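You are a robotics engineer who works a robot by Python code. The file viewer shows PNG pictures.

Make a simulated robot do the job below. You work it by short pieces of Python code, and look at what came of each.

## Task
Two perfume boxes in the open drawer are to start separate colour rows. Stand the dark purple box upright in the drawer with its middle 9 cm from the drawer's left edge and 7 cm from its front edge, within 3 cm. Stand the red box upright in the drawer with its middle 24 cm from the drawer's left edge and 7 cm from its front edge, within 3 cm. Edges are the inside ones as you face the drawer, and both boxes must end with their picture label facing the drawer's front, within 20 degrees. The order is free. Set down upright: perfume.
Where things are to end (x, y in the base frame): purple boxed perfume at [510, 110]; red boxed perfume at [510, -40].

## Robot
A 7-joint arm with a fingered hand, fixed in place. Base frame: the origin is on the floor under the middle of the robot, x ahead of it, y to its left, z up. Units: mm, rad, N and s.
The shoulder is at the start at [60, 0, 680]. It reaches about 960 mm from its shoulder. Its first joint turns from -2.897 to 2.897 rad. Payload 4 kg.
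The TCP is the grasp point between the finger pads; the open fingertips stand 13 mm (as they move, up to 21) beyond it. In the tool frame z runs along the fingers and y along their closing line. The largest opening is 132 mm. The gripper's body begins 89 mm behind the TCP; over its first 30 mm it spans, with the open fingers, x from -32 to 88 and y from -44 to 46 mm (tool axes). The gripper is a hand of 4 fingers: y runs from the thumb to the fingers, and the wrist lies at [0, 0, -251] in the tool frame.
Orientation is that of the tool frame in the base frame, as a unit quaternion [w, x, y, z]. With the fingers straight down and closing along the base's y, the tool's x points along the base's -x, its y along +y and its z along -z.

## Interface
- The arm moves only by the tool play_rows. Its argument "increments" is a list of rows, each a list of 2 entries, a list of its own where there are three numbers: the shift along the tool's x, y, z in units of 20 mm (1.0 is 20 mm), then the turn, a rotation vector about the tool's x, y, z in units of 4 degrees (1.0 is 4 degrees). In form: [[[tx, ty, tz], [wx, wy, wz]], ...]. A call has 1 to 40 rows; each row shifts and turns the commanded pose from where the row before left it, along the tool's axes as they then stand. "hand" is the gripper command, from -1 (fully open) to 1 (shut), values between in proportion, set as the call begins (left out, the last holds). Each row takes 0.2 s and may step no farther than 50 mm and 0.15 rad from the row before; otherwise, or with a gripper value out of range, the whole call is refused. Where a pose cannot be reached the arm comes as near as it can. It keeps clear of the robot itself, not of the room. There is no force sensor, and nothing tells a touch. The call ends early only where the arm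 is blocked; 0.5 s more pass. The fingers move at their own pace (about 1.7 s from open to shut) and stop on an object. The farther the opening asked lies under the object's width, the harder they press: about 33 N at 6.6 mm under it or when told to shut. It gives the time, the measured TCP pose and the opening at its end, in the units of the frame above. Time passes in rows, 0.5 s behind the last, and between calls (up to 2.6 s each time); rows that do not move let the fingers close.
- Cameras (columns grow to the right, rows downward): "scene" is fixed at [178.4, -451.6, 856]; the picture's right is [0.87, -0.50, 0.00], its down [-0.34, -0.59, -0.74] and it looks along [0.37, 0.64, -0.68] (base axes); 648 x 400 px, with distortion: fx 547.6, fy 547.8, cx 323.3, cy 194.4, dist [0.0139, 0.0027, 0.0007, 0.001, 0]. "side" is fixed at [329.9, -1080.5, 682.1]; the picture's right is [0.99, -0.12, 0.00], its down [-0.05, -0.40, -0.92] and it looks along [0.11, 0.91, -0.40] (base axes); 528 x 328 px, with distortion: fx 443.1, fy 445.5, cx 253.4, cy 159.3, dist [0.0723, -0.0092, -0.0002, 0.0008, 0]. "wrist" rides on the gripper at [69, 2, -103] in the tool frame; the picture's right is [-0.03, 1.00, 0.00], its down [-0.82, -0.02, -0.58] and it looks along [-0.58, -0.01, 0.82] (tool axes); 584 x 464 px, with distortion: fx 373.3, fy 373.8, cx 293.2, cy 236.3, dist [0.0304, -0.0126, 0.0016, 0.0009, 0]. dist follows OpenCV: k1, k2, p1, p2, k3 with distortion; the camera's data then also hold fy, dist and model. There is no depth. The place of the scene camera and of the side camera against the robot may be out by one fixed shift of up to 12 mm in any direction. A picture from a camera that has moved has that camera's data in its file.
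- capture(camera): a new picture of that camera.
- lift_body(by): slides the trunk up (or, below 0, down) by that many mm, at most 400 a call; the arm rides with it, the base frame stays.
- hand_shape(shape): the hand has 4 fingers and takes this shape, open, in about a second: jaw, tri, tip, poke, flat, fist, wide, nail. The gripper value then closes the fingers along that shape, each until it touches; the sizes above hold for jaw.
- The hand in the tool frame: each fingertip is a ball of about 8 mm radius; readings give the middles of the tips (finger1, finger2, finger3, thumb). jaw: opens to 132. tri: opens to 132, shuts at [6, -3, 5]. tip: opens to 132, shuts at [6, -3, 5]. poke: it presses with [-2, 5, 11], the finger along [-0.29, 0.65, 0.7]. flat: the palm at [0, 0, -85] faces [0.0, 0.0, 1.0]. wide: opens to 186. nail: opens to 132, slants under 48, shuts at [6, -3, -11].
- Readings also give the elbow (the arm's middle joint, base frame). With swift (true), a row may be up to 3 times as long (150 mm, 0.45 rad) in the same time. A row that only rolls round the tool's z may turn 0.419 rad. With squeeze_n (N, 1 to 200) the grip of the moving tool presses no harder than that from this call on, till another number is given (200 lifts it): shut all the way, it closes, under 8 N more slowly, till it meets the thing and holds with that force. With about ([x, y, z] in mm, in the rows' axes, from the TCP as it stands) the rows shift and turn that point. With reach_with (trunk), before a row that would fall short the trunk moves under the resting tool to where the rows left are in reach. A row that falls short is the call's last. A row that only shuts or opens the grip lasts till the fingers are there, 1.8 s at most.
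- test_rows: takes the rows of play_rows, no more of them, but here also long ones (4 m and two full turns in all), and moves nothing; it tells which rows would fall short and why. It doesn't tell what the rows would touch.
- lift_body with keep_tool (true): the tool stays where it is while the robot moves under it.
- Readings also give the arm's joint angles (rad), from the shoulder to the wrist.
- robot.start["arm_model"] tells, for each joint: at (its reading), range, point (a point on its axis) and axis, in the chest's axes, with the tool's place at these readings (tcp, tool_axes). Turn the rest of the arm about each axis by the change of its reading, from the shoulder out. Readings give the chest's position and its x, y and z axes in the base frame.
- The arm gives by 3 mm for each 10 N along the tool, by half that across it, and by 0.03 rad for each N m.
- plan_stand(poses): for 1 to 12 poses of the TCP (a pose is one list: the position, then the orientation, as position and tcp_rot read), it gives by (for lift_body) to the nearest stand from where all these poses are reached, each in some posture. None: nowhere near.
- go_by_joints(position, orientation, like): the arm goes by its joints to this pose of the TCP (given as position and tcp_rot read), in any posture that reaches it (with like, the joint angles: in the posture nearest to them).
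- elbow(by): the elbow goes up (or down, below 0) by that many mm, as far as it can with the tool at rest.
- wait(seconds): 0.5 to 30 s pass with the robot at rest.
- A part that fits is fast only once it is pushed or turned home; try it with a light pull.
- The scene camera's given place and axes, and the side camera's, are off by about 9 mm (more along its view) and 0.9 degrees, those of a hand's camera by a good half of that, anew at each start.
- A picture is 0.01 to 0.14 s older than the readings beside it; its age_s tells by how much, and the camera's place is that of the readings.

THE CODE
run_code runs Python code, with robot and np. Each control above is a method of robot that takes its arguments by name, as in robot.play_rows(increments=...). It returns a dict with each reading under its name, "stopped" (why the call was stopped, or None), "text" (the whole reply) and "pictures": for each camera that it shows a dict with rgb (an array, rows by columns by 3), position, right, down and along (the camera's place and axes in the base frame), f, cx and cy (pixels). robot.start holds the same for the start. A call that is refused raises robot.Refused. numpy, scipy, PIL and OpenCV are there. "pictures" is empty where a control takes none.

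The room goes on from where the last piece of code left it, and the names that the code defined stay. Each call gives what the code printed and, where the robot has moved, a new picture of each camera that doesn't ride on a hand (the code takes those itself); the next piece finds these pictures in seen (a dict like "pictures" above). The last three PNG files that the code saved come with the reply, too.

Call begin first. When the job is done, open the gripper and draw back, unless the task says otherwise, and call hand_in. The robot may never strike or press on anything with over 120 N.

Request:
begin()

```text
The code runs in /workdir/runs/start0.
t: 0.0
position: [483.0, 68.7, 323.5]
tcp_rot: [0.0, 0.0, 1.0, 0.0]
grip_width: 131.6
shape: jaw
fingertips: [[18.7, 73.9, 4.4], [-17.9, 73.5, 4.9], [-17.2, -74.1, 4.9], [17.5, -74.7, 4.9]]
joint angles: [0.007, 0.895, 0.202, 2.002, -0.565, 0.298, -0.904]
elbow: [373.3, 7.5, 880.8]
trunk travel left (down, up): [-125.0, 465.0]
chest position: [-0.9, 0.0, 680.2]
chest axes: [[1.0, 0.0, -0.0002], [0.0, 1.0, 0.0], [0.0002, 0.0, 1.0]]
at 0 s; pictures: scene, side
```

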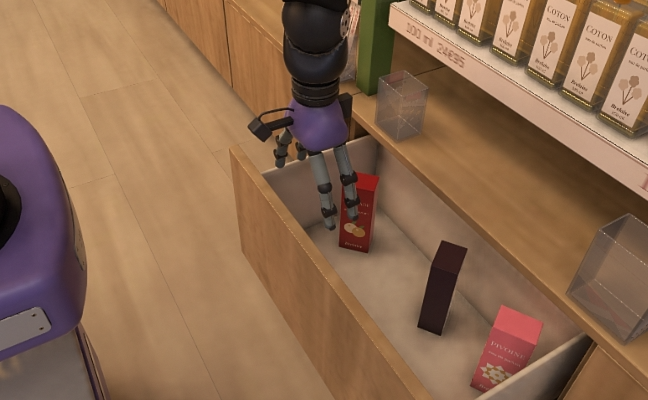

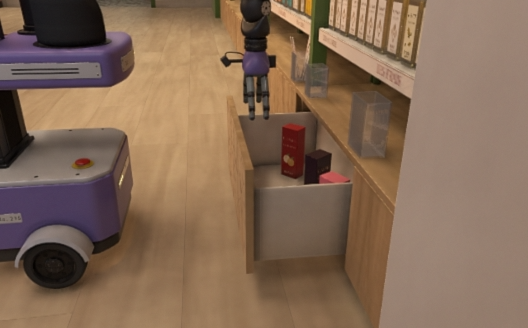

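```python
import numpy as np, cv2
from PIL import Image
print(robot.start.keys())
print(robot.start['text'])
print(robot.start['arm_model'])
r=robot.capture(camera='wrist')
print(r['text'])
w=r['pictures']['wrist']
print({k:v for k,v in w.items() if k!='rgb'})
def save(p,name,s=2,box=None):
    a=p['rgb'] if isinstance(p,dict) else p
    if box: a=a[box[1]:box[3],box[0]:box[2]]
    Image.fromarray(cv2.resize(np.ascontiguousarray(a),None,fx=s,fy=s,interpolation=cv2.INTER_CUBIC)).save(name)
save(w,'w0.png')
S0=robot.start['pictures']
for k in S0: print(k,{a:v for a,v in S0[k].items() if a!='rgb'})
save(S0['scene'],'sc0.png',3,(200,50,648,400))
save(S0['side'],'si0.png',4,(190,0,430,300))
```

```text
dict_keys(['stopped', 'text', 't', 'position', 'tcp_rot', 'grip_width', 'shape', 'fingertips', 'joint angles', 'elbow', 'trunk travel left (down, up)', 'chest position', 'chest axes', 'pictures', 'arm_model'])
t: 0.0
position: [483.0, 68.7, 323.5]
tcp_rot: [0.0, 0.0, 1.0, 0.0]
grip_width: 131.6
shape: jaw
fingertips: [[18.7, 73.9, 4.4], [-17.9, 73.5, 4.9], [-17.2, -74.1, 4.9], [17.5, -74.7, 4.9]]
joint angles: [0.007, 0.895, 0.202, 2.002, -0.565, 0.298, -0.904]
elbow: [373.3, 7.5, 880.8]
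trunk travel left (down, up): [-125.0, 465.0]
chest position: [-0.9, 0.0, 680.2]
chest axes: [[1.0, 0.0, -0.0002], [0.0, 1.0, 0.0], [0.0002, 0.0, 1.0]]
{'at': [0.00628, 0.89588, 0.20281, 2.00242, -0.56584, 0.29793, -0.90356], 'range': [[-2.86234, 2.86234], [-1.46608, 2.05949], [-2.56563, 2.56563], [0.03491, 2.56563], [-2.86234, 2.86234], [-2.00713, 2.00713], [-3.00197, 3.00197]], 'point': [[59.9, 0.0, -165.4], [59.9, 0.0, 0.2], [146.4, -0.6, 69.5], [371.4, 5.6, 202.6], [432.0, 27.7, 110.8], [483.8, 68.5, -104.0], [483.8, 68.5, -174.0]], 'axis': [[0.0002, 0.0, -1.0], [0.0063, 1.0, 0.0], [0.7806, -0.0049, 0.625], [-0.1197, 0.9803, 0.1573], [0.2307, 0.1816, -0.9559], [-0.6188, 0.7856, -0.0001], [0.0002, 0.0, -1.0]], 'slides': [False, False, False, False, False, False, False], 'tcp': [483.9, 68.5, -355.3], 'tool_axes': [[-1.0, 0.0001, -0.0002], [0.0001, 1.0, 0.0], [0.0002, 0.0, -1.0]]}
taken
{'position': array([414.7,  70.5, 427.2]), 'right': array([ 2.510e-02,  9.997e-01, -1.000e-04]), 'down': array([ 0.816 , -0.0204,  0.5777]), 'along': array([ 0.5775, -0.0145, -0.8163]), 'f': 373.3, 'cx': 293.2, 'cy': 236.3, 'fy': 373.8, 'dist': array([ 0.0304, -0.0126,  0.0016,  0.0009,  0.    ]), 'model': 'radial', 'age_s': 0.042}
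scene {'position': array([ 178.4, -451.6,  856. ]), 'right': array([ 0.8655, -0.5009,  0.    ]), 'down': array([-0.339 , -0.5858, -0.7361]), 'along': array([ 0.3687,  0.6371, -0.6769]), 'f': 547.6, 'cx': 323.3, 'cy': 194.4, 'fy': 547.8, 'dist': array([0.0139, 0.0027, 0.0007, 0.001 , 0.    ]), 'model': 'radial', 'age_s': 0.048}
wrist {'position': array([414.7,  70.5, 427.2]), 'right': array([ 2.510e-02,  9.997e-01, -1.000e-04]), 'down': array([ 0.816 , -0.0204,  0.5777]), 'along': array([ 0.5775, -0.0145, -0.8163]), 'f': 373.3, 'cx': 293.2, 'cy': 236.3, 'fy': 373.8, 'dist': array([ 0.0304, -0.0126,  0.0016,  0.0009,  0.    ]), 'model': 'radial', 'age_s': 0.042}
side {'position': array([  329.9, -1080.5,   682.1]), 'right': array([ 0.9933, -0.116 ,  0.    ]), 'down': array([-0.0468, -0.4006, -0.9151]), 'along': array([ 0.1061,  0.9089, -0.4033]), 'f': 443.1, 'cx': 253.4, 'cy': 159.3, 'fy': 445.5, 'dist': array([ 0.0723, -0.0092, -0.0002,  0.0008,  0.    ]), 'model': 'radial', 'age_s': 0.048}
at 0 s; pictures: w0.png, sc0.png, si0.png
```

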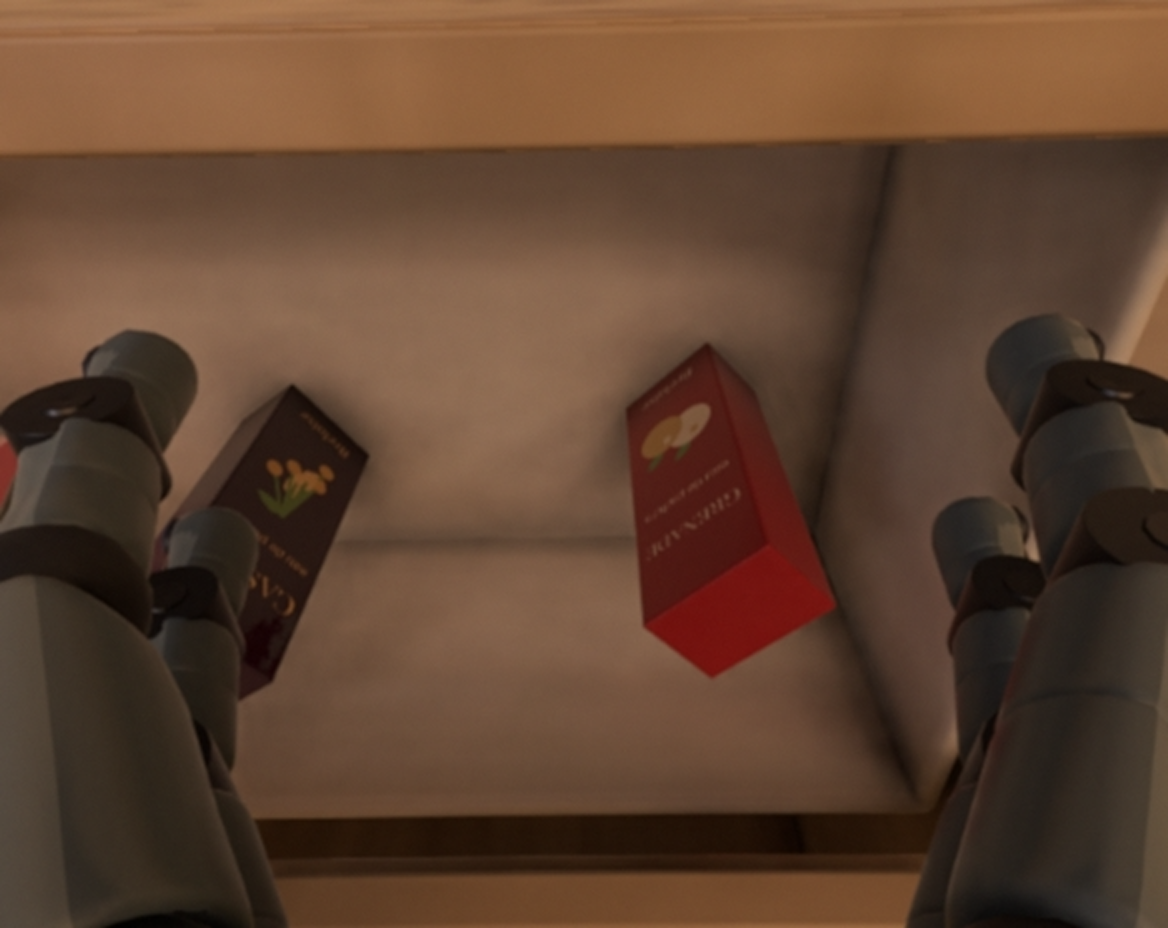

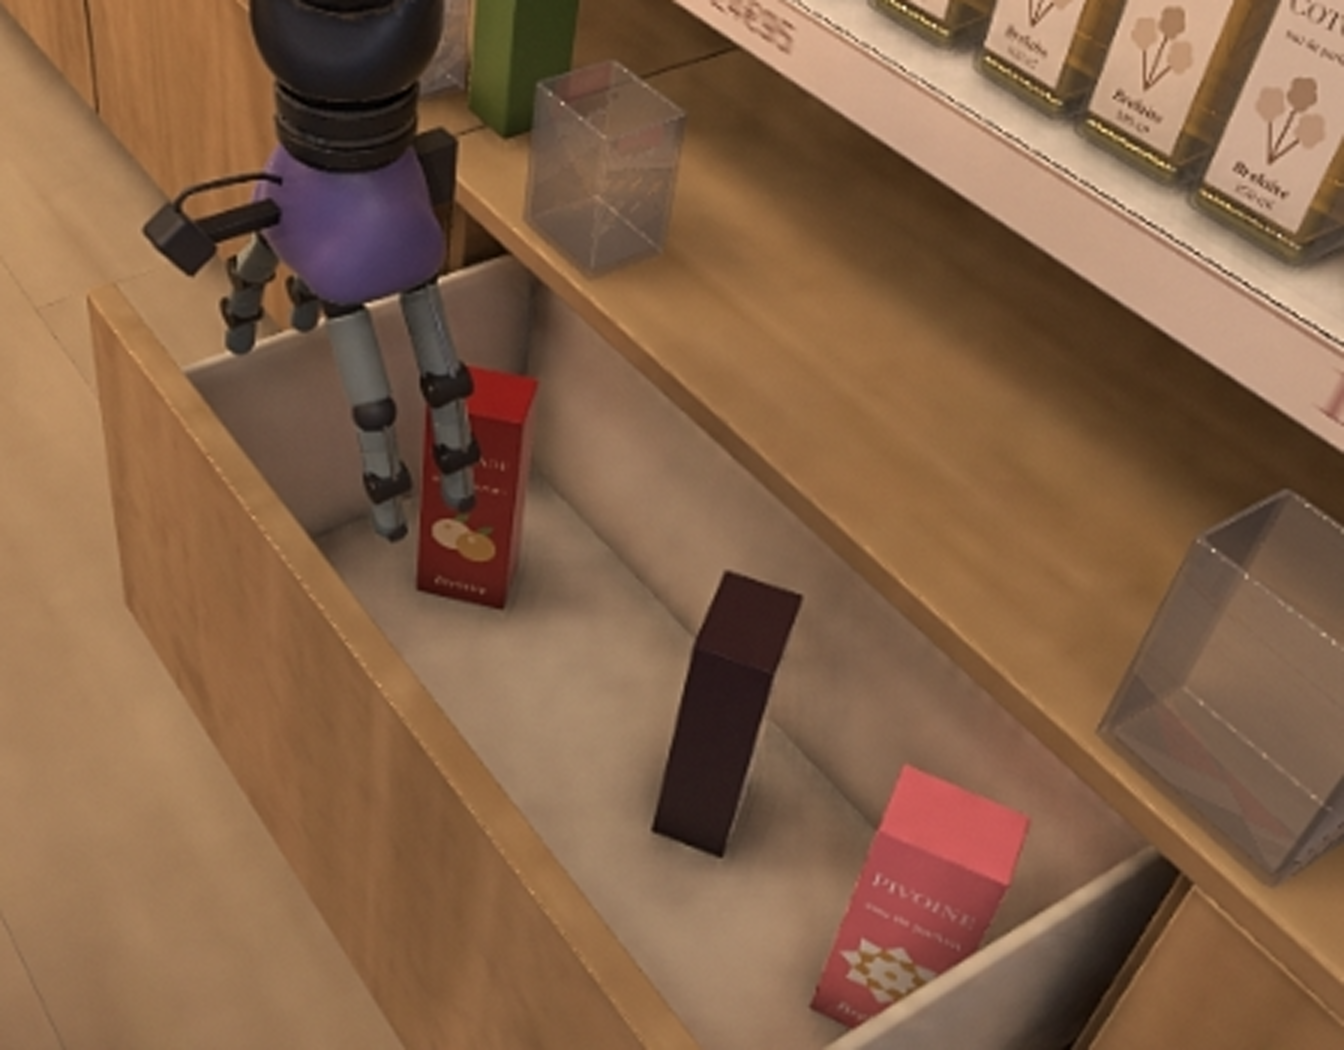

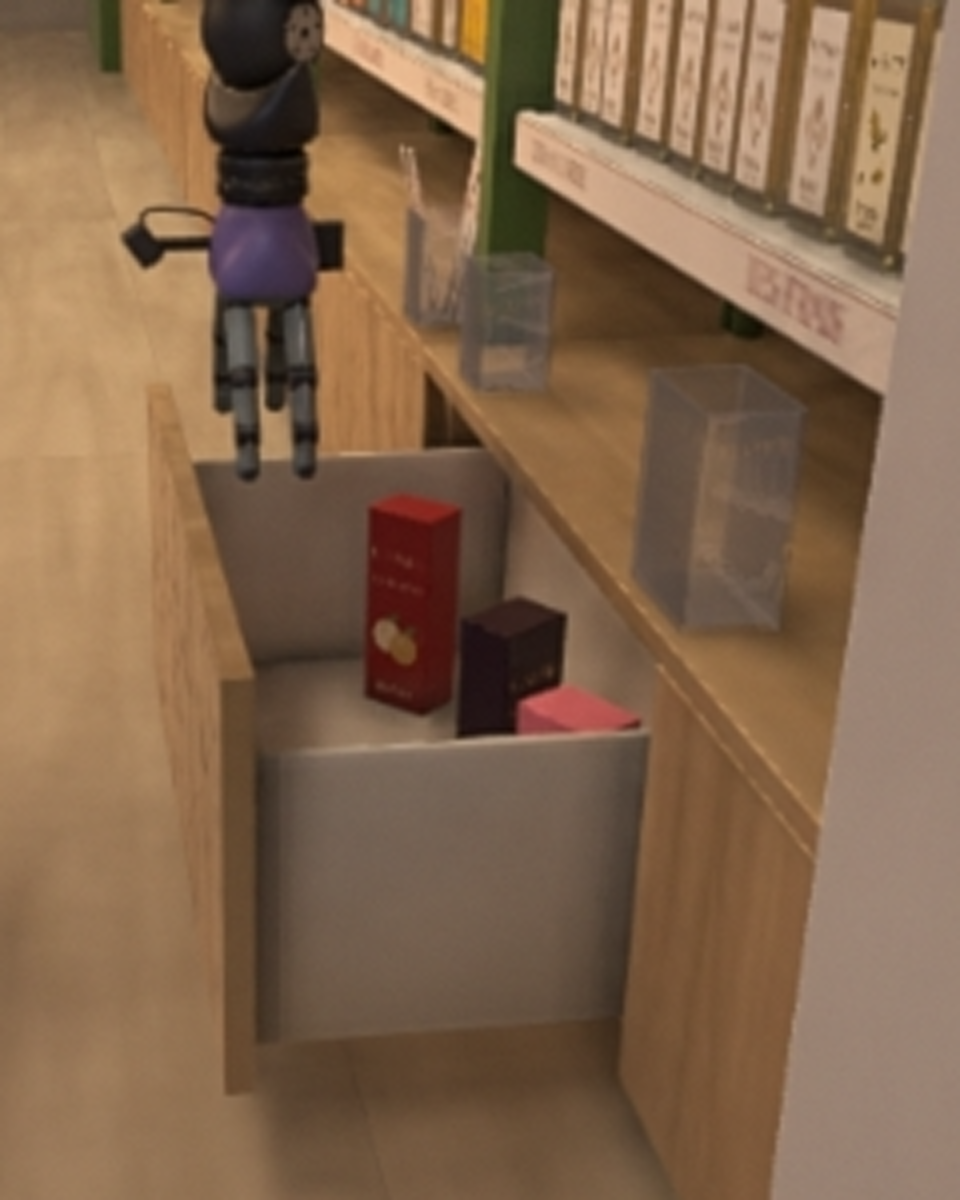

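```python
from scipy.spatial.transform import Rotation as Rot
def Kof(p): return np.array([[p['f'],0,p['cx']],[0,p.get('fy',p['f']),p['cy']],[0,0,1]])
def Rof(p): return np.array([p['right'],p['down'],p['along']])
def ray(p,u,v):
    n=cv2.undistortPoints(np.array([[[u,v]]],float),Kof(p),np.array(p['dist'],float))[0,0]
    d=Rof(p).T@np.array([n[0],n[1],1]); return np.array(p['position'],float),d/np.linalg.norm(d)
def proj(p,X):
    X=np.atleast_2d(np.array(X,float)); c=(X-p['position'])@Rof(p).T
    return cv2.projectPoints(c,np.zeros(3),np.zeros(3),Kof(p),np.array(p['dist'],float))[0][:,0]
def tri(*rs):
    A=np.zeros((3,3));b=np.zeros(3)
    for o,d in rs:
        M=np.eye(3)-np.outer(d,d);A+=M;b+=M@o
    X=np.linalg.solve(A,b)
    return X.round(1),[round(float(np.linalg.norm(np.cross(X-o,d))),1) for o,d in rs]
def onz(r,z):
    o,d=r; return (o+d*(z-o[2])/d[2]).round(1)
def onx(r,x):
    o,d=r; return (o+d*(x-o[0])/d[0]).round(1)
W=lambda u,v: ray(w,(u+.5)/2-.5,(v+.5)/2-.5)
SC=lambda u,v: ray(S0['scene'],200+(u+.5)/3-.5,50+(v+.5)/3-.5)
SI=lambda u,v: ray(S0['side'],190+(u+.5)/4-.5,(v+.5)/4-.5)
print('red bot front-right',tri(W(627,410),SC(503,607),SI(422,714)))
print('red bot front-left',tri(W(708,343),SC(417,590),SI(365,698)))
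print('red top front-right',tri(W(644,625),SC(525,424),SI(432,524)))
print('red top back-right',tri(W(714,678),SC(537,379),SI(461,506)))
print('red top front-left',tri(W(770,544),SI(369,507)))
print('red top back-left',tri(W(836,604),SI(398,494)))
print('pur bot',tri(W(293,385),SC(653,830)))
print('pur top',tri(SC(694,648),SI(461,620)),tri(SC(771,673),SI(505,641)),tri(SC(802,596),SI(566,614)),tri(SC(727,572),SI(520,598)))
print('pink top',tri(SC(906,766),SI(566,686)),tri(SC(1029,819),SI(640,720)))
print('front top far', tri(SC(88,297),SI(148,387)),tri(SC(113,285),SI(166,383)))
print('drawer back-left floor', tri(W(820,540),SC(530,465)))
print('drawer back-left top', tri(W(920,800),SC(530,258),SI(505,450)))
```

```text
red bot front-right (array([593.1,  86.3,  99.9]), [12.6, 9.9, 3.2])
red bot front-left (array([557.6, 125.6,  96.4]), [14.3, 11.3, 3.7])
red top front-right (array([592.3,  84.5, 250.5]), [7.3, 5.8, 2.9])
red top back-right (array([617.2, 109.1, 253.6]), [6.0, 5.9, 2.8])
red top front-left (array([557.8, 120.8, 253.1]), [6.0, 6.0])
red top back-left (array([582.9, 143.9, 254.1]), [5.5, 5.5])
pur bot (array([581.2, -81.1,  91.1]), [11.3, 11.3])
pur top (array([573.2, -84.4, 244.6]), [2.8, 2.8]) (array([ 594.8, -114.4,  243.1]), [1.6, 1.6]) (array([639.9, -85.2, 245.5]), [2.8, 2.8]) (array([618.9, -53.1, 244.2]), [2.8, 2.8])
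pink top (array([ 611.5, -187.1,  245.6]), [2.4, 2.4]) (array([ 639.1, -234.3,  245.3]), [3.1, 3.1])
front top far (array([399.8, 233.8, 310.6]), [1.6, 1.6]) (array([413.9, 232.5, 313.8]), [1.2, 1.2])
drawer back-left floor (array([677.3, 187.8, 104.3]), [12.1, 12.1])
drawer back-left top (array([665.4, 184.9, 270.1]), [5.5, 7.7, 4.6])
at 0 s; pictures: none, as the robot has not moved
```

```python
print('shelf corner top', tri(ray(S0['scene'],391,3),SI(518,117)),'bot',tri(ray(S0['scene'],389,27),SI(516,163)))
print('clear box far bottom near corner', tri(SC(592,276),SI(472,388)))
print('clear box near', tri(SC(1100,730),SI(634,580)), tri(SC(1273,884),SI(684,628)))
print('counter/drawer right corner', tri(SC(1180,870),SI(655,668)))
print('side wall right top back', tri(SC(1152,848),SI(650,730)))
last=robot.start
def pose(r=None):
    r=r or last
    q=r['tcp_rot']; return np.array(r['position'],float),Rot.from_quat([q[1],q[2],q[3],q[0]])
def Rdown(yaw,tilt=0):
    # yaw: direction (deg) of tool x in base; tilt: fingers lean toward +x (deg)
    a=np.radians(yaw); x=np.array([np.cos(a),np.sin(a),0]); z=np.array([0,0,-1.]); y=np.cross(z,x)
    return Rot.from_rotvec([0,-np.radians(tilt),0])*Rot.from_matrix(np.c_[x,y,z])
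def rows_to(p0,R0,p1,R1,step=20,astep=5):
    p1=np.array(p1,float)
    rv=(R0.inv()*R1).as_rotvec()
    n=int(max(1,np.ceil(np.linalg.norm(p1-p0)/step),np.ceil(np.degrees(np.linalg.norm(rv))/astep)))
    rows=[]
    for i in range(n):
        Ri=R0*Rot.from_rotvec(rv*i/n)
        rows.append([(Ri.inv().apply((p1-p0)/n)/20).tolist(),(np.degrees(rv/n)/4).tolist()])
    return rows
cmd=[np.array([483.0,68.7,323.5]),Rdown(180)]
def show(r):
    p,R=pose(r); M=R.as_matrix()
    print('t',r['t'],'pos',p,'yaw',round(np.degrees(np.arctan2(M[1,0],M[0,0]))%360,1),'z',M[:,2].round(3),'grip',r['grip_width'],'stopped',r['stopped'],'q',r['joint angles'],'elbow',r['elbow'])
def go(p,R=None,step=20,astep=5,test=False,**kw):
    global last
    R=R if R is not None else cmd[1]
    rows=rows_to(cmd[0],cmd[1],p,R,step,astep)
    if test:
        print(robot.test_rows(increments=rows)['text']); return
    for i in range(0,len(rows),40):
        last=robot.play_rows(increments=rows[i:i+40],**kw)
        if last['stopped']: break
    if last['stopped']: cmd[0],cmd[1]=pose()
    else: cmd[0]=np.array(p,float); cmd[1]=R
    show(last); return last
views=[dict(w,tcp=pose())]
def wcap(name=None,s=2):
    p=robot.capture(camera='wrist')['pictures']['wrist']; p=dict(p,tcp=pose()); views.append(p)
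    if name: save(p,name,s)
    return p
go([500,60,400]); print(last['text'])
go([510,-40,400]); 
wcap('w1.png')
```

```text
shelf corner top (array([665.4, 189.1, 509.9]), [1.2, 1.2]) bot (array([662.6, 182.7, 477.6]), [1.5, 1.5])
clear box far bottom near corner (array([613.2,  73.6, 348. ]), [0.7, 0.7])
clear box near (array([ 623.8, -251.4,  336.3]), [1.4, 1.4]) (array([ 620.7, -331.1,  342.5]), [3.1, 3.1])
counter/drawer right corner (array([ 620.7, -302.3,  309.9]), [1.2, 1.2])
side wall right top back (array([ 637.1, -281.3,  271.3]), [9.2, 9.2])
t 1.3 pos [500.   60.4 401.1] yaw 180.0 z [ 0.  0. -1.] grip 131.6 stopped None q [0.133, 0.74, 0.34, 1.991, -0.497, 0.49, -1.002] elbow [332.8, -24.4, 929.3]
t: 1.3
position: [500.0, 60.4, 401.1]
tcp_rot: [0.0, 0.0, 1.0, 0.0]
grip_width: 131.6
shape: jaw
fingertips: [[18.7, 73.9, 4.4], [-17.9, 73.5, 4.9], [-17.2, -74.1, 4.9], [17.5, -74.7, 4.9]]
joint angles: [0.133, 0.74, 0.34, 1.991, -0.497, 0.49, -1.002]
elbow: [332.8, -24.4, 929.3]
joints allow a turn about the tool's z of: [5.411, -2.618]
trunk travel left (down, up): [-125.0, 465.0]
chest position: [-0.8, 0.0, 680.2]
chest axes: [[1.0, 0.0, -0.0003], [0.0, 1.0, 0.0], [0.0003, 0.0, 1.0]]
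t 2.9 pos [511.4 -39.5 401.6] yaw 180.0 z [ 0.     0.002 -1.   ] grip 131.6 stopped None q [0.374, 0.759, 0.363, 1.958, -0.515, 0.515, -1.216] elbow [326.7, -89.1, 922.7]
at 3 s; pictures: scene, side, w1.png
```

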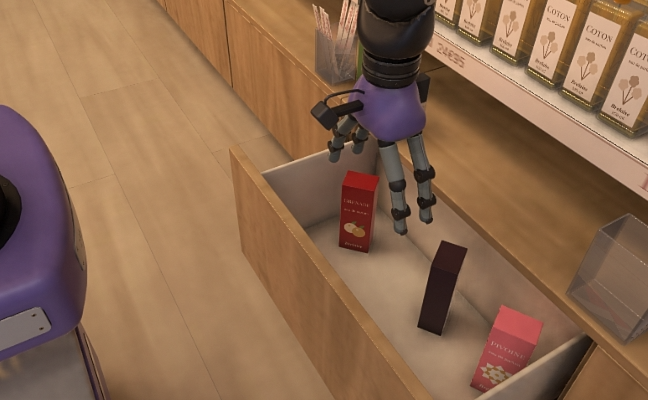

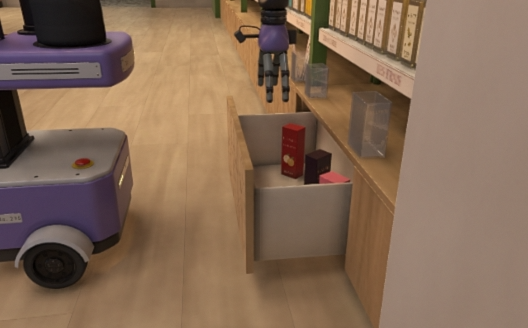

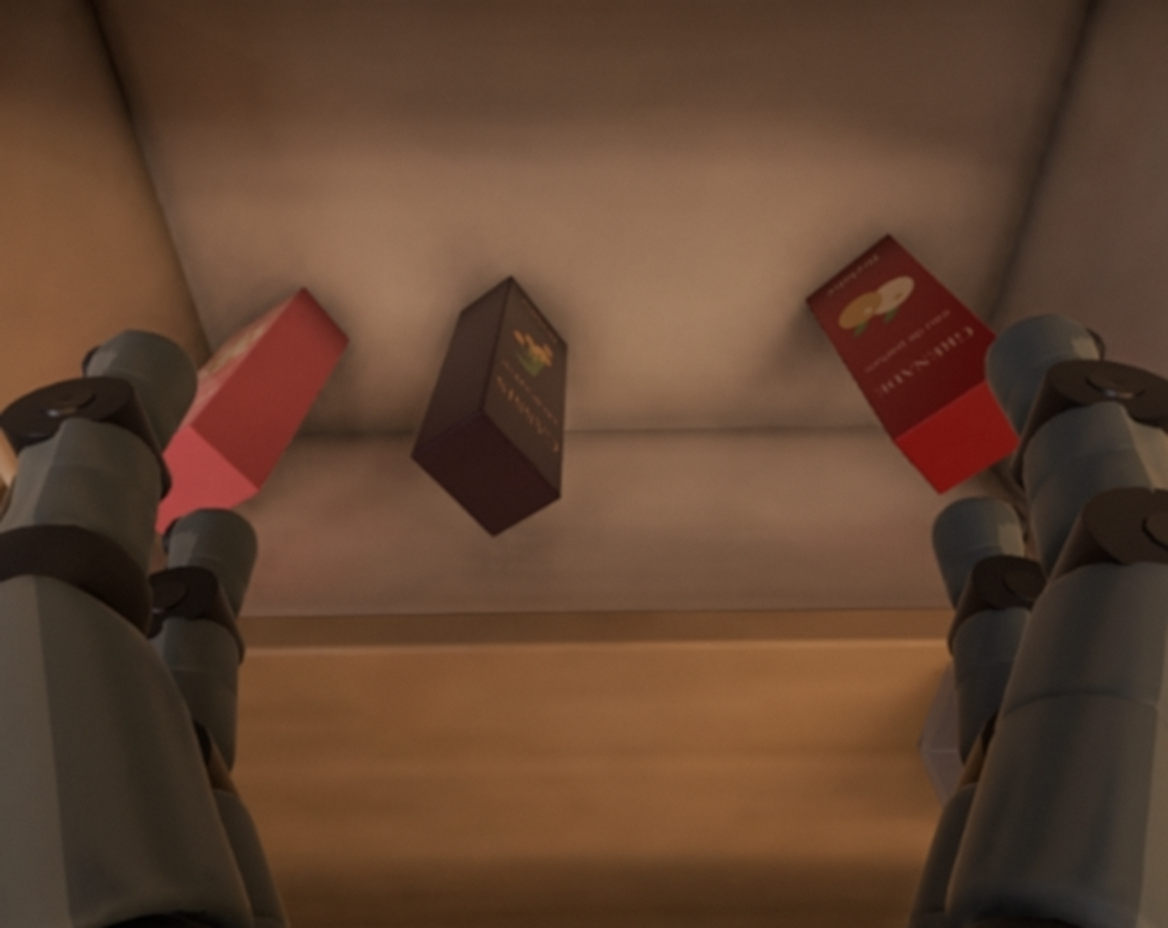

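```python
go([510,-90,345],Rdown(200)); wcap('w2.png')
go([510,70,345],Rdown(150)); wcap('w3.png')
go([470,0,420],Rdown(180,-12)); wcap('w4.png')
```

```text
t 4.4 pos [511.6 -90.7 346.3] yaw 200.1 z [ 0.  0. -1.] grip 131.6 stopped None q [0.489, 0.906, 0.372, 1.909, -0.698, 0.459, -1.531] elbow [340.9, -135.9, 880.1]
t 6.7 pos [510.3  70.9 345.6] yaw 150.1 z [-0.001 -0.004 -1.   ] grip 131.6 stopped None q [-0.042, 0.866, 0.147, 1.92, -0.318, 0.379, -0.614] elbow [366.6, 18.0, 890.8]
t 8.6 pos [469.6  -1.2 421.4] yaw 180.2 z [-0.207 -0.004 -0.978] grip 131.6 stopped None q [0.318, 0.749, 0.412, 1.925, -0.401, 0.77, -1.225] elbow [328.3, -71.7, 926.3]
at 9 s; pictures: scene, side, w2.png, w3.png, w4.png
```

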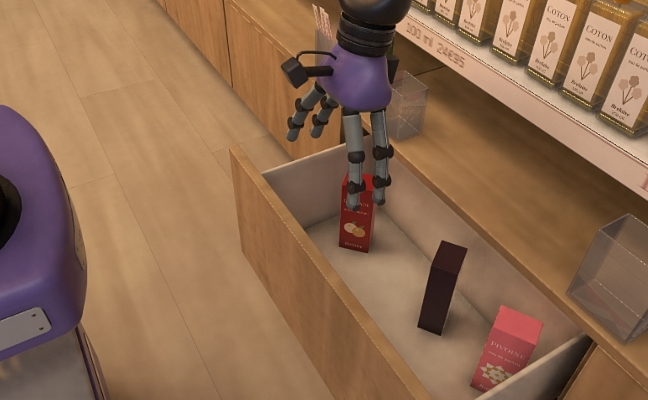

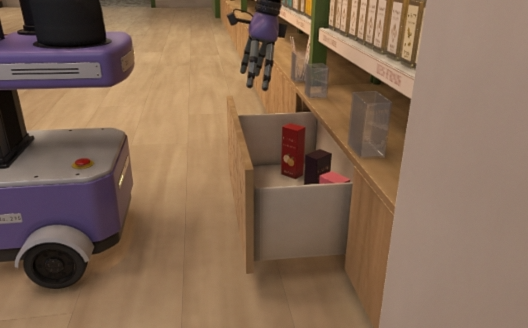

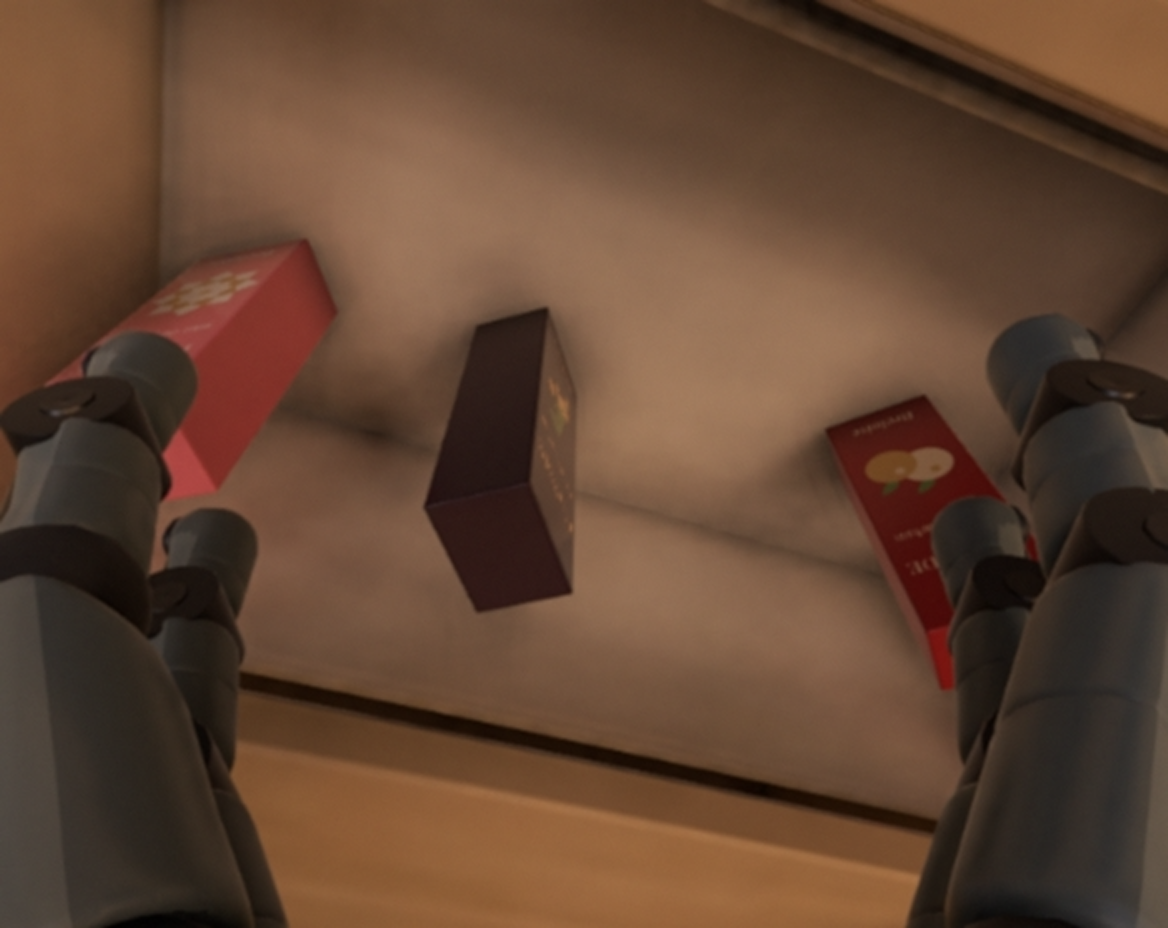

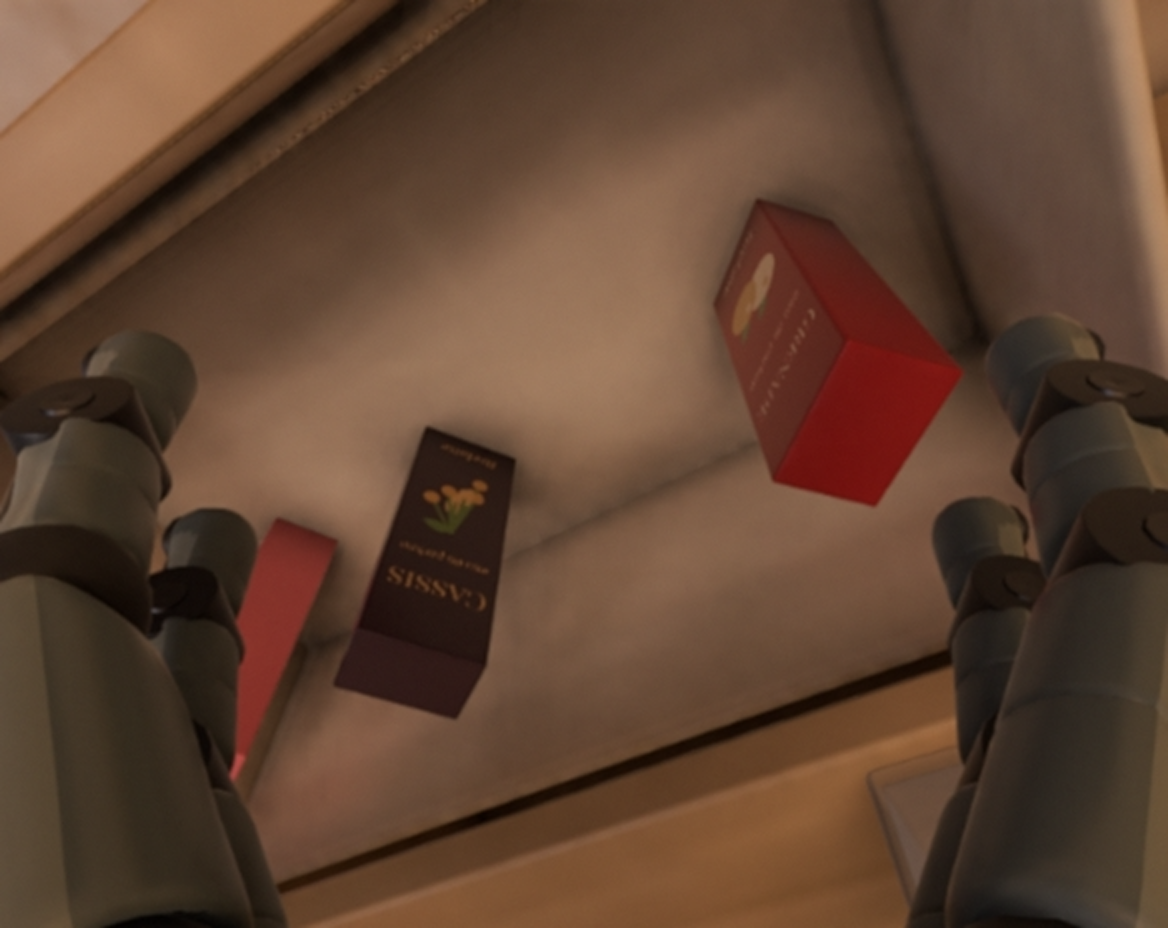

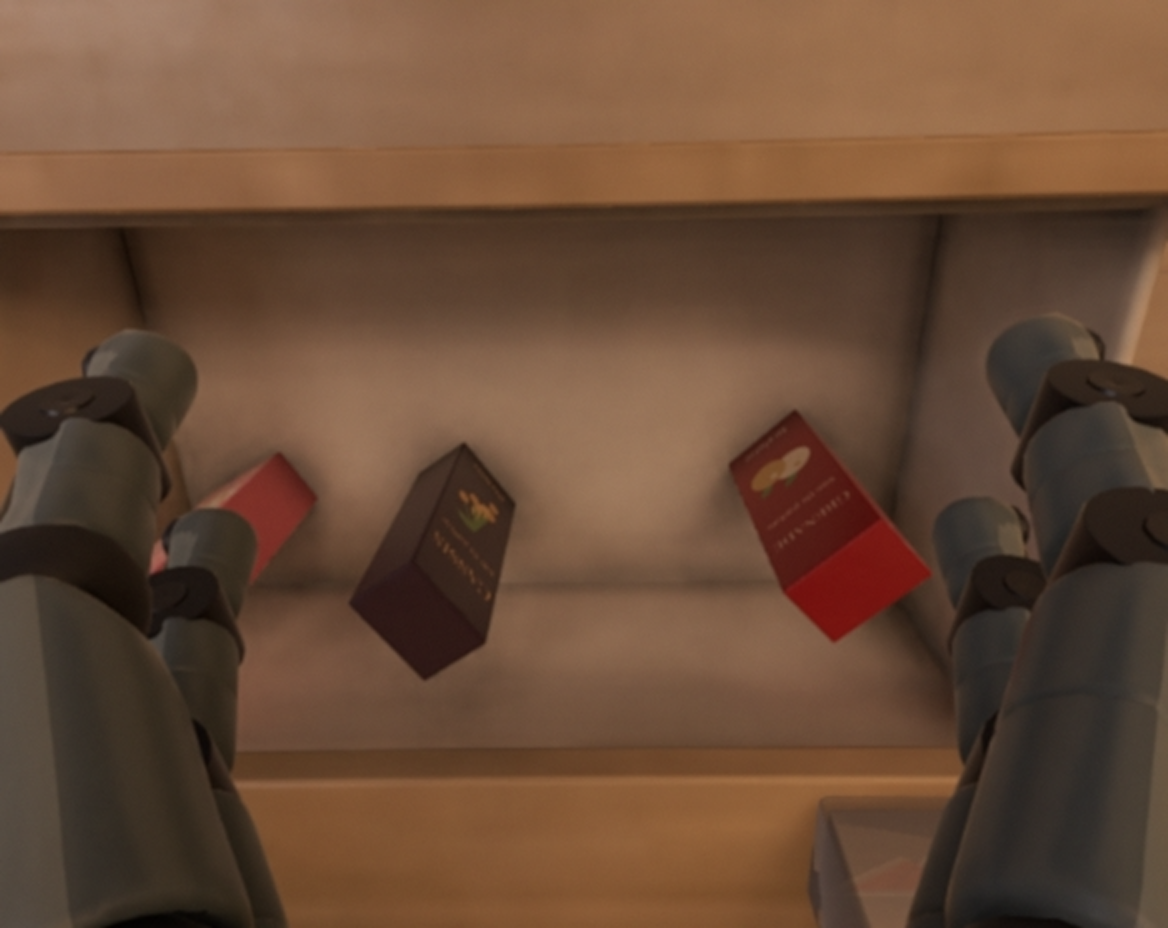

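```python
from scipy.optimize import least_squares
obs={0:{'rTF-':(770,544),'rTB-':(836,604),'rTB+':(714,678),'rTF+':(644,625),'rLF-':(708,343),'rLF+':(627,410),'pLF+':(293,385),'pLF-':(369,456),'pTF-':(274,680)},
1:{'rLF-':(888,234),'rLF+':(806,300),'rTF+':(894,441),'rTB+':(941,493),'pLF+':(511,276),'pLF-':(567,345),'pTF+':(482,410),'pTB+':(412,456),'pTB-':(494,536),'pTF-':(560,497)},
2:{'rLF-':(925,395),'rLF+':(826,430),'rTF+':(926,629),'rTB+':(942,689),'pLF+':(547,307),'pLB+':(476,326),'pTF+':(529,483),'pTB+':(425,507),'pTB-':(477,612),'pTF-':(572,593)},
3:{'rLF-':(758,199),'rLF+':(714,304),'rLB-':(832,221),'rTF-':(847,340),'rTB-':(963,371),'rTB+':(876,506),'rTF+':(773,480),'pLF+':(427,427),'pLF-':(516,458),'pTF+':(357,628),'pTF-':(486,663),'pTB-':(457,718),'pTB+':(334,685)},
4:{'rLF-':(795,409),'rLF+':(728,466),'rTF-':(883,517),'rTB-':(932,574),'rTB+':(835,642),'rTF+':(785,591),'pLF+':(465,443),'pLF-':(515,502),'pTF+':(414,561),'pTB+':(349,603),'pTB-':(426,680),'pTF-':(486,642)}}
obs_sc={'rLF+':(503,607),'rLF-':(417,590),'rTF+':(525,424),'rTB+':(537,379),'pLF+':(653,830),'pLB+':(723,856),'pTF+':(694,648),'pTB+':(771,673),'pTB-':(802,596),'pTF-':(727,572)}
obs_si={'rLF+':(422,714),'rLF-':(365,698),'rTF+':(432,524),'rTB+':(461,506),'rTF-':(369,507),'rTB-':(398,494),'pTF+':(461,620),'pTB+':(505,641),'pTB-':(566,614),'pTF-':(520,598)}
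def corr(p,c):
    R=Rof(p); q=dict(p); q['position']=np.array(p['position'])+R.T@c[:3]
    R2=Rot.from_rotvec(np.radians(c[3:6])).as_matrix()@R
    q['right'],q['down'],q['along']=R2; return q
def corner(b,z0,k):
    a=np.radians(b[2]); n=np.array([np.cos(a),np.sin(a)]); t=np.array([-n[1],n[0]])
    xy=b[:2]+n*b[4]/2*(1 if k[1]=='F' else -1)+t*b[3]/2*(1 if k[2]=='+' else -1)
    return np.r_[xy,z0+(b[5] if k[0]=='T' else 0)]
def res(x):
    cw,cs,ci=x[:6],x[6:12],x[12:18]; B={'r':x[18:24],'p':x[24:30]}; z0=x[30]; out=[]
    for i,o in obs.items():
        p=corr(views[i],cw)
        for k,uv in o.items(): out+=list((proj(p,corner(B[k[0]],z0,k[1:]))[0]-((np.array(uv)+.5)/2-.5))/0.8)
    p=corr(S0['scene'],cs)
    for k,uv in obs_sc.items(): out+=list((proj(p,corner(B[k[0]],z0,k[1:]))[0]-((np.array(uv)+.5)/3-.5+[200,50]))/0.6)
    p=corr(S0['side'],ci)
    for k,uv in obs_si.items(): out+=list((proj(p,corner(B[k[0]],z0,k[1:]))[0]-((np.array(uv)+.5)/4-.5+[190,0]))/0.6)
    out+=list(cw/[3,3,4,.4,.4,.4])+list(cs/[8,8,10,.6,.6,.6])+list(ci/[8,8,10,.6,.6,.6])
    return np.array(out)
x0=np.r_[np.zeros(18),588,115,222,52,35,150,607,-85,124,55,37,150,98]
sol=least_squares(res,x0); X=sol.x
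np.set_printoptions(precision=2,suppress=True,linewidth=150)
print(X[:6],X[6:12],X[12:18],'\nred',X[18:24],'\npur',X[24:30],X[30],'rms',np.sqrt(np.mean(sol.fun**2)))
print('sd',np.sqrt(np.diag(np.linalg.inv(sol.jac.T@sol.jac))))
CW,CS,CI=X[:6],X[6:12],X[12:18]
def WV(i,u,v): return ray(corr(views[i],CW),(u+.5)/2-.5,(v+.5)/2-.5)
sc=corr(S0['scene'],CS); si=corr(S0['side'],CI)
SC=lambda u,v: ray(sc,200+(u+.5)/3-.5,50+(v+.5)/3-.5)
SI=lambda u,v: ray(si,190+(u+.5)/4-.5,(v+.5)/4-.5)
def yline(*rs):
    A=[];b=[]
    for o,d in rs:
        n=np.array([d[2],-d[0]]); n/=np.linalg.norm(n); A.append(n); b.append(n@o[[0,2]])
    A=np.array(A);b=np.array(b); s=np.linalg.lstsq(A,b,rcond=None)[0]; return s,A@s-b
print('counter top edge',yline(WV(0,584,874),WV(1,584,644),WV(2,584,803),WV(3,584,834),WV(4,584,777),SC(460,180),SC(1344,990),SI(820,855)))
print('counter bot edge',yline(WV(2,584,753),WV(3,584,791),WV(4,584,748),WV(1,584,612)))
print('front top inner',yline(WV(0,584,148),WV(4,584,205),SC(113,285),SI(166,383),SI(252,680)))
print('front top outer',yline(WV(0,584,28),WV(4,584,144),SC(88,297),SI(148,387),SI(221,682)))
print('left floor line',onz(WV(4,940,220),X[30]),onz(WV(4,897,500),X[30]),onz(WV(1,1090,5),X[30]),onz(WV(3,975,340),X[30]))
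print('right floor line',onz(WV(4,122,230),X[30]),onz(WV(1,95,5),X[30]))
print('shelf corner top', tri(ray(sc,391,3),SI(518,117)),'bot',tri(ray(sc,389,27),SI(516,163)))
print('clear box', tri(SC(592,276),SI(472,388),WV(4,822,798),WV(3,868,773)))
print('clear box top', tri(SC(537,85),SI(460,258)),tri(SC(600,135),SI(474,272)),tri(SC(685,113),SI(553,268)))
print('clear box near', tri(SC(1100,730),SI(634,580)), tri(SC(1273,884),SI(684,628)))
print('tips',proj(corr(views[0],CW),views[0]['tcp'][0]+views[0]['tcp'][1].apply(robot.start['fingertips']))*2)
```

```text
[  1.01  -3.47 -12.81   0.07  -0.15   0.16] [ 3.82 -6.73  7.58 -0.02 -0.78  0.3 ] [ 5.13 -4.18 -0.81  0.13 -0.38 -0.25] 
red [602.42 122.21 223.11  55.14  39.21 153.27] 
pur [621.79 -84.61 124.47  54.75  38.9  153.46] 93.177674229789 rms 0.6463083022223022
sd [0.72 1.33 1.25 0.11 0.09 0.11 3.92 3.98 3.33 0.23 0.24 0.22 5.25 5.07 7.37 0.22 0.24 0.38 0.47 0.5  0.28 0.28 0.35 0.65 0.41 0.45 0.28 0.32 0.31
 0.64 1.62]
counter top edge (array([633.96, 328.43]), array([-7.26,  2.58,  3.45,  4.16,  1.65,  1.81, -0.74, -5.87]))
counter bot edge (array([629.58, 320.68]), array([-1.37,  1.41, -0.11,  0.06]))
front top inner (array([430.31, 314.85]), array([-0.33,  0.22,  0.15, -0.3 ,  0.26]))
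front top outer (array([414.64, 316.15]), array([-0.24, -0.28, -0.5 ,  0.7 ,  0.3 ]))
left floor line [457.5 200.3  93.2] [634.3 201.6  93.2] [463.9 199.4  93.2] [695.6 197.   93.2]
right floor line [ 453.5 -269.7   93.2] [ 453.9 -269.6   93.2]
shelf corner top (array([681.9, 191.2, 510.6]), [1.8, 1.8]) bot (array([679. , 184.2, 478.4]), [0.7, 0.7])
clear box (array([632.1,  81.7, 344.3]), [3.4, 2.8, 1.0, 2.2])
clear box top (array([632.5, 139.5, 424.2]), [1.6, 1.6]) (array([628.9,  82. , 427.3]), [2.0, 2.0]) (array([680.7,  79.8, 427.1]), [0.2, 0.2])
clear box near (array([ 637.9, -250.6,  338.3]), [0.9, 0.9]) (array([ 634.6, -330.1,  344.5]), [0.7, 0.7])
tips [[1008.11  356.3 ]
 [ 948.81  521.15]
 [ 214.55  530.65]
 [ 149.63  377.88]]
at 9 s; pictures: none, as the robot has not moved
```

```python
print('counter top edge',yline(WV(1,584,644),WV(2,584,803),WV(3,584,834),WV(4,584,777),SC(460,180),SC(1344,990)))
print('counter bot edge',yline(WV(0,584,874),WV(2,584,753),WV(3,584,791),WV(4,584,748),WV(1,584,612)))
def ortho(p,tcp,ax,name,rng=(-120,120,-260,30),s=3):
    P,R=tcp
    a=np.arange(rng[0],rng[1],1/s); z=np.arange(rng[2],rng[3],1/s)
    A,Z=np.meshgrid(a,z); T=np.zeros(A.shape+(3,)); T[...,ax]=A; T[...,2]=Z
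    uv=proj(p,P+R.apply(T.reshape(-1,3))).reshape(A.shape+(2,)).astype(np.float32)
    im=cv2.remap(p['rgb'],uv[...,0],uv[...,1],cv2.INTER_CUBIC)
    im=(255*(im/255.)**0.7).astype(np.uint8); o=im.copy()
    for v in range(rng[0],rng[1],20):
        cv2.line(o,((v-rng[0])*s,0),((v-rng[0])*s,im.shape[0]),(0,255,255),1); cv2.putText(im,str(v),((v-rng[0])*s+2,12),0,0.4,(255,255,0)); cv2.putText(o,str(v),((v-rng[0])*s+2,12),0,0.4,(255,255,0))
    for v in range(rng[2],rng[3],20):
        cv2.line(o,(0,(v-rng[2])*s),(im.shape[1],(v-rng[2])*s),(0,255,255),1); cv2.putText(im,str(v),(2,(v-rng[2])*s-2),0,0.4,(255,255,0)); cv2.putText(o,str(v),(2,(v-rng[2])*s-2),0,0.4,(255,255,0))
    return cv2.addWeighted(im,0.7,o,0.3,0)
go([480,-160,370],Rdown(170.5),hand=0.0); last=robot.wait(seconds=0.5); print(last['fingertips'],last['grip_width'])
a=corr(robot.capture(camera='side')['pictures']['side'],CI); ta=pose(); a2=corr(robot.capture(camera='scene')['pictures']['scene'],CS)
go([480,-160,370],Rdown(260.5),astep=8); last=robot.wait(seconds=0.5)
b=corr(robot.capture(camera='side')['pictures']['side'],CI); tb=pose(); b2=corr(robot.capture(camera='scene')['pictures']['scene'],CS)
Image.fromarray(np.hstack([ortho(a,ta,0,''),ortho(b,tb,1,'')])).save('hand.png')
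save(np.hstack([a2['rgb'][:350,250:600],b2['rgb'][:350,250:600]]),'hs.png',2)
wcap('w5.png')
```

```text
counter top edge (array([627.2, 337.4]), array([ 0.4 , -0.53,  0.34,  0.02,  1.13, -1.38]))
counter bot edge (array([626.48, 323.5 ]), array([ 0.5 , -1.85,  0.95,  0.21,  0.2 ]))
t 10.9 pos [ 482.1 -161.   370.1] yaw 170.2 z [-0.  0. -1.] grip 65.2 stopped None q [0.592, 0.815, 0.286, 1.955, -0.496, 0.442, -1.339] elbow [312.0, -157.3, 908.4]
[[17.8, 39.9, 5.5], [-17.6, 39.9, 5.9], [-18.0, -40.2, 5.3], [18.1, -40.8, 4.3]] 65.2
t 14.1 pos [ 480.2 -161.3  371. ] yaw 260.7 z [-0. -0. -1.] grip 65.2 stopped None q [0.85, 0.913, 0.627, 1.955, -0.956, 0.607, -2.548] elbow [281.3, -220.4, 883.0]
at 15 s; pictures: scene, side, hand.png, hs.png, w5.png
```

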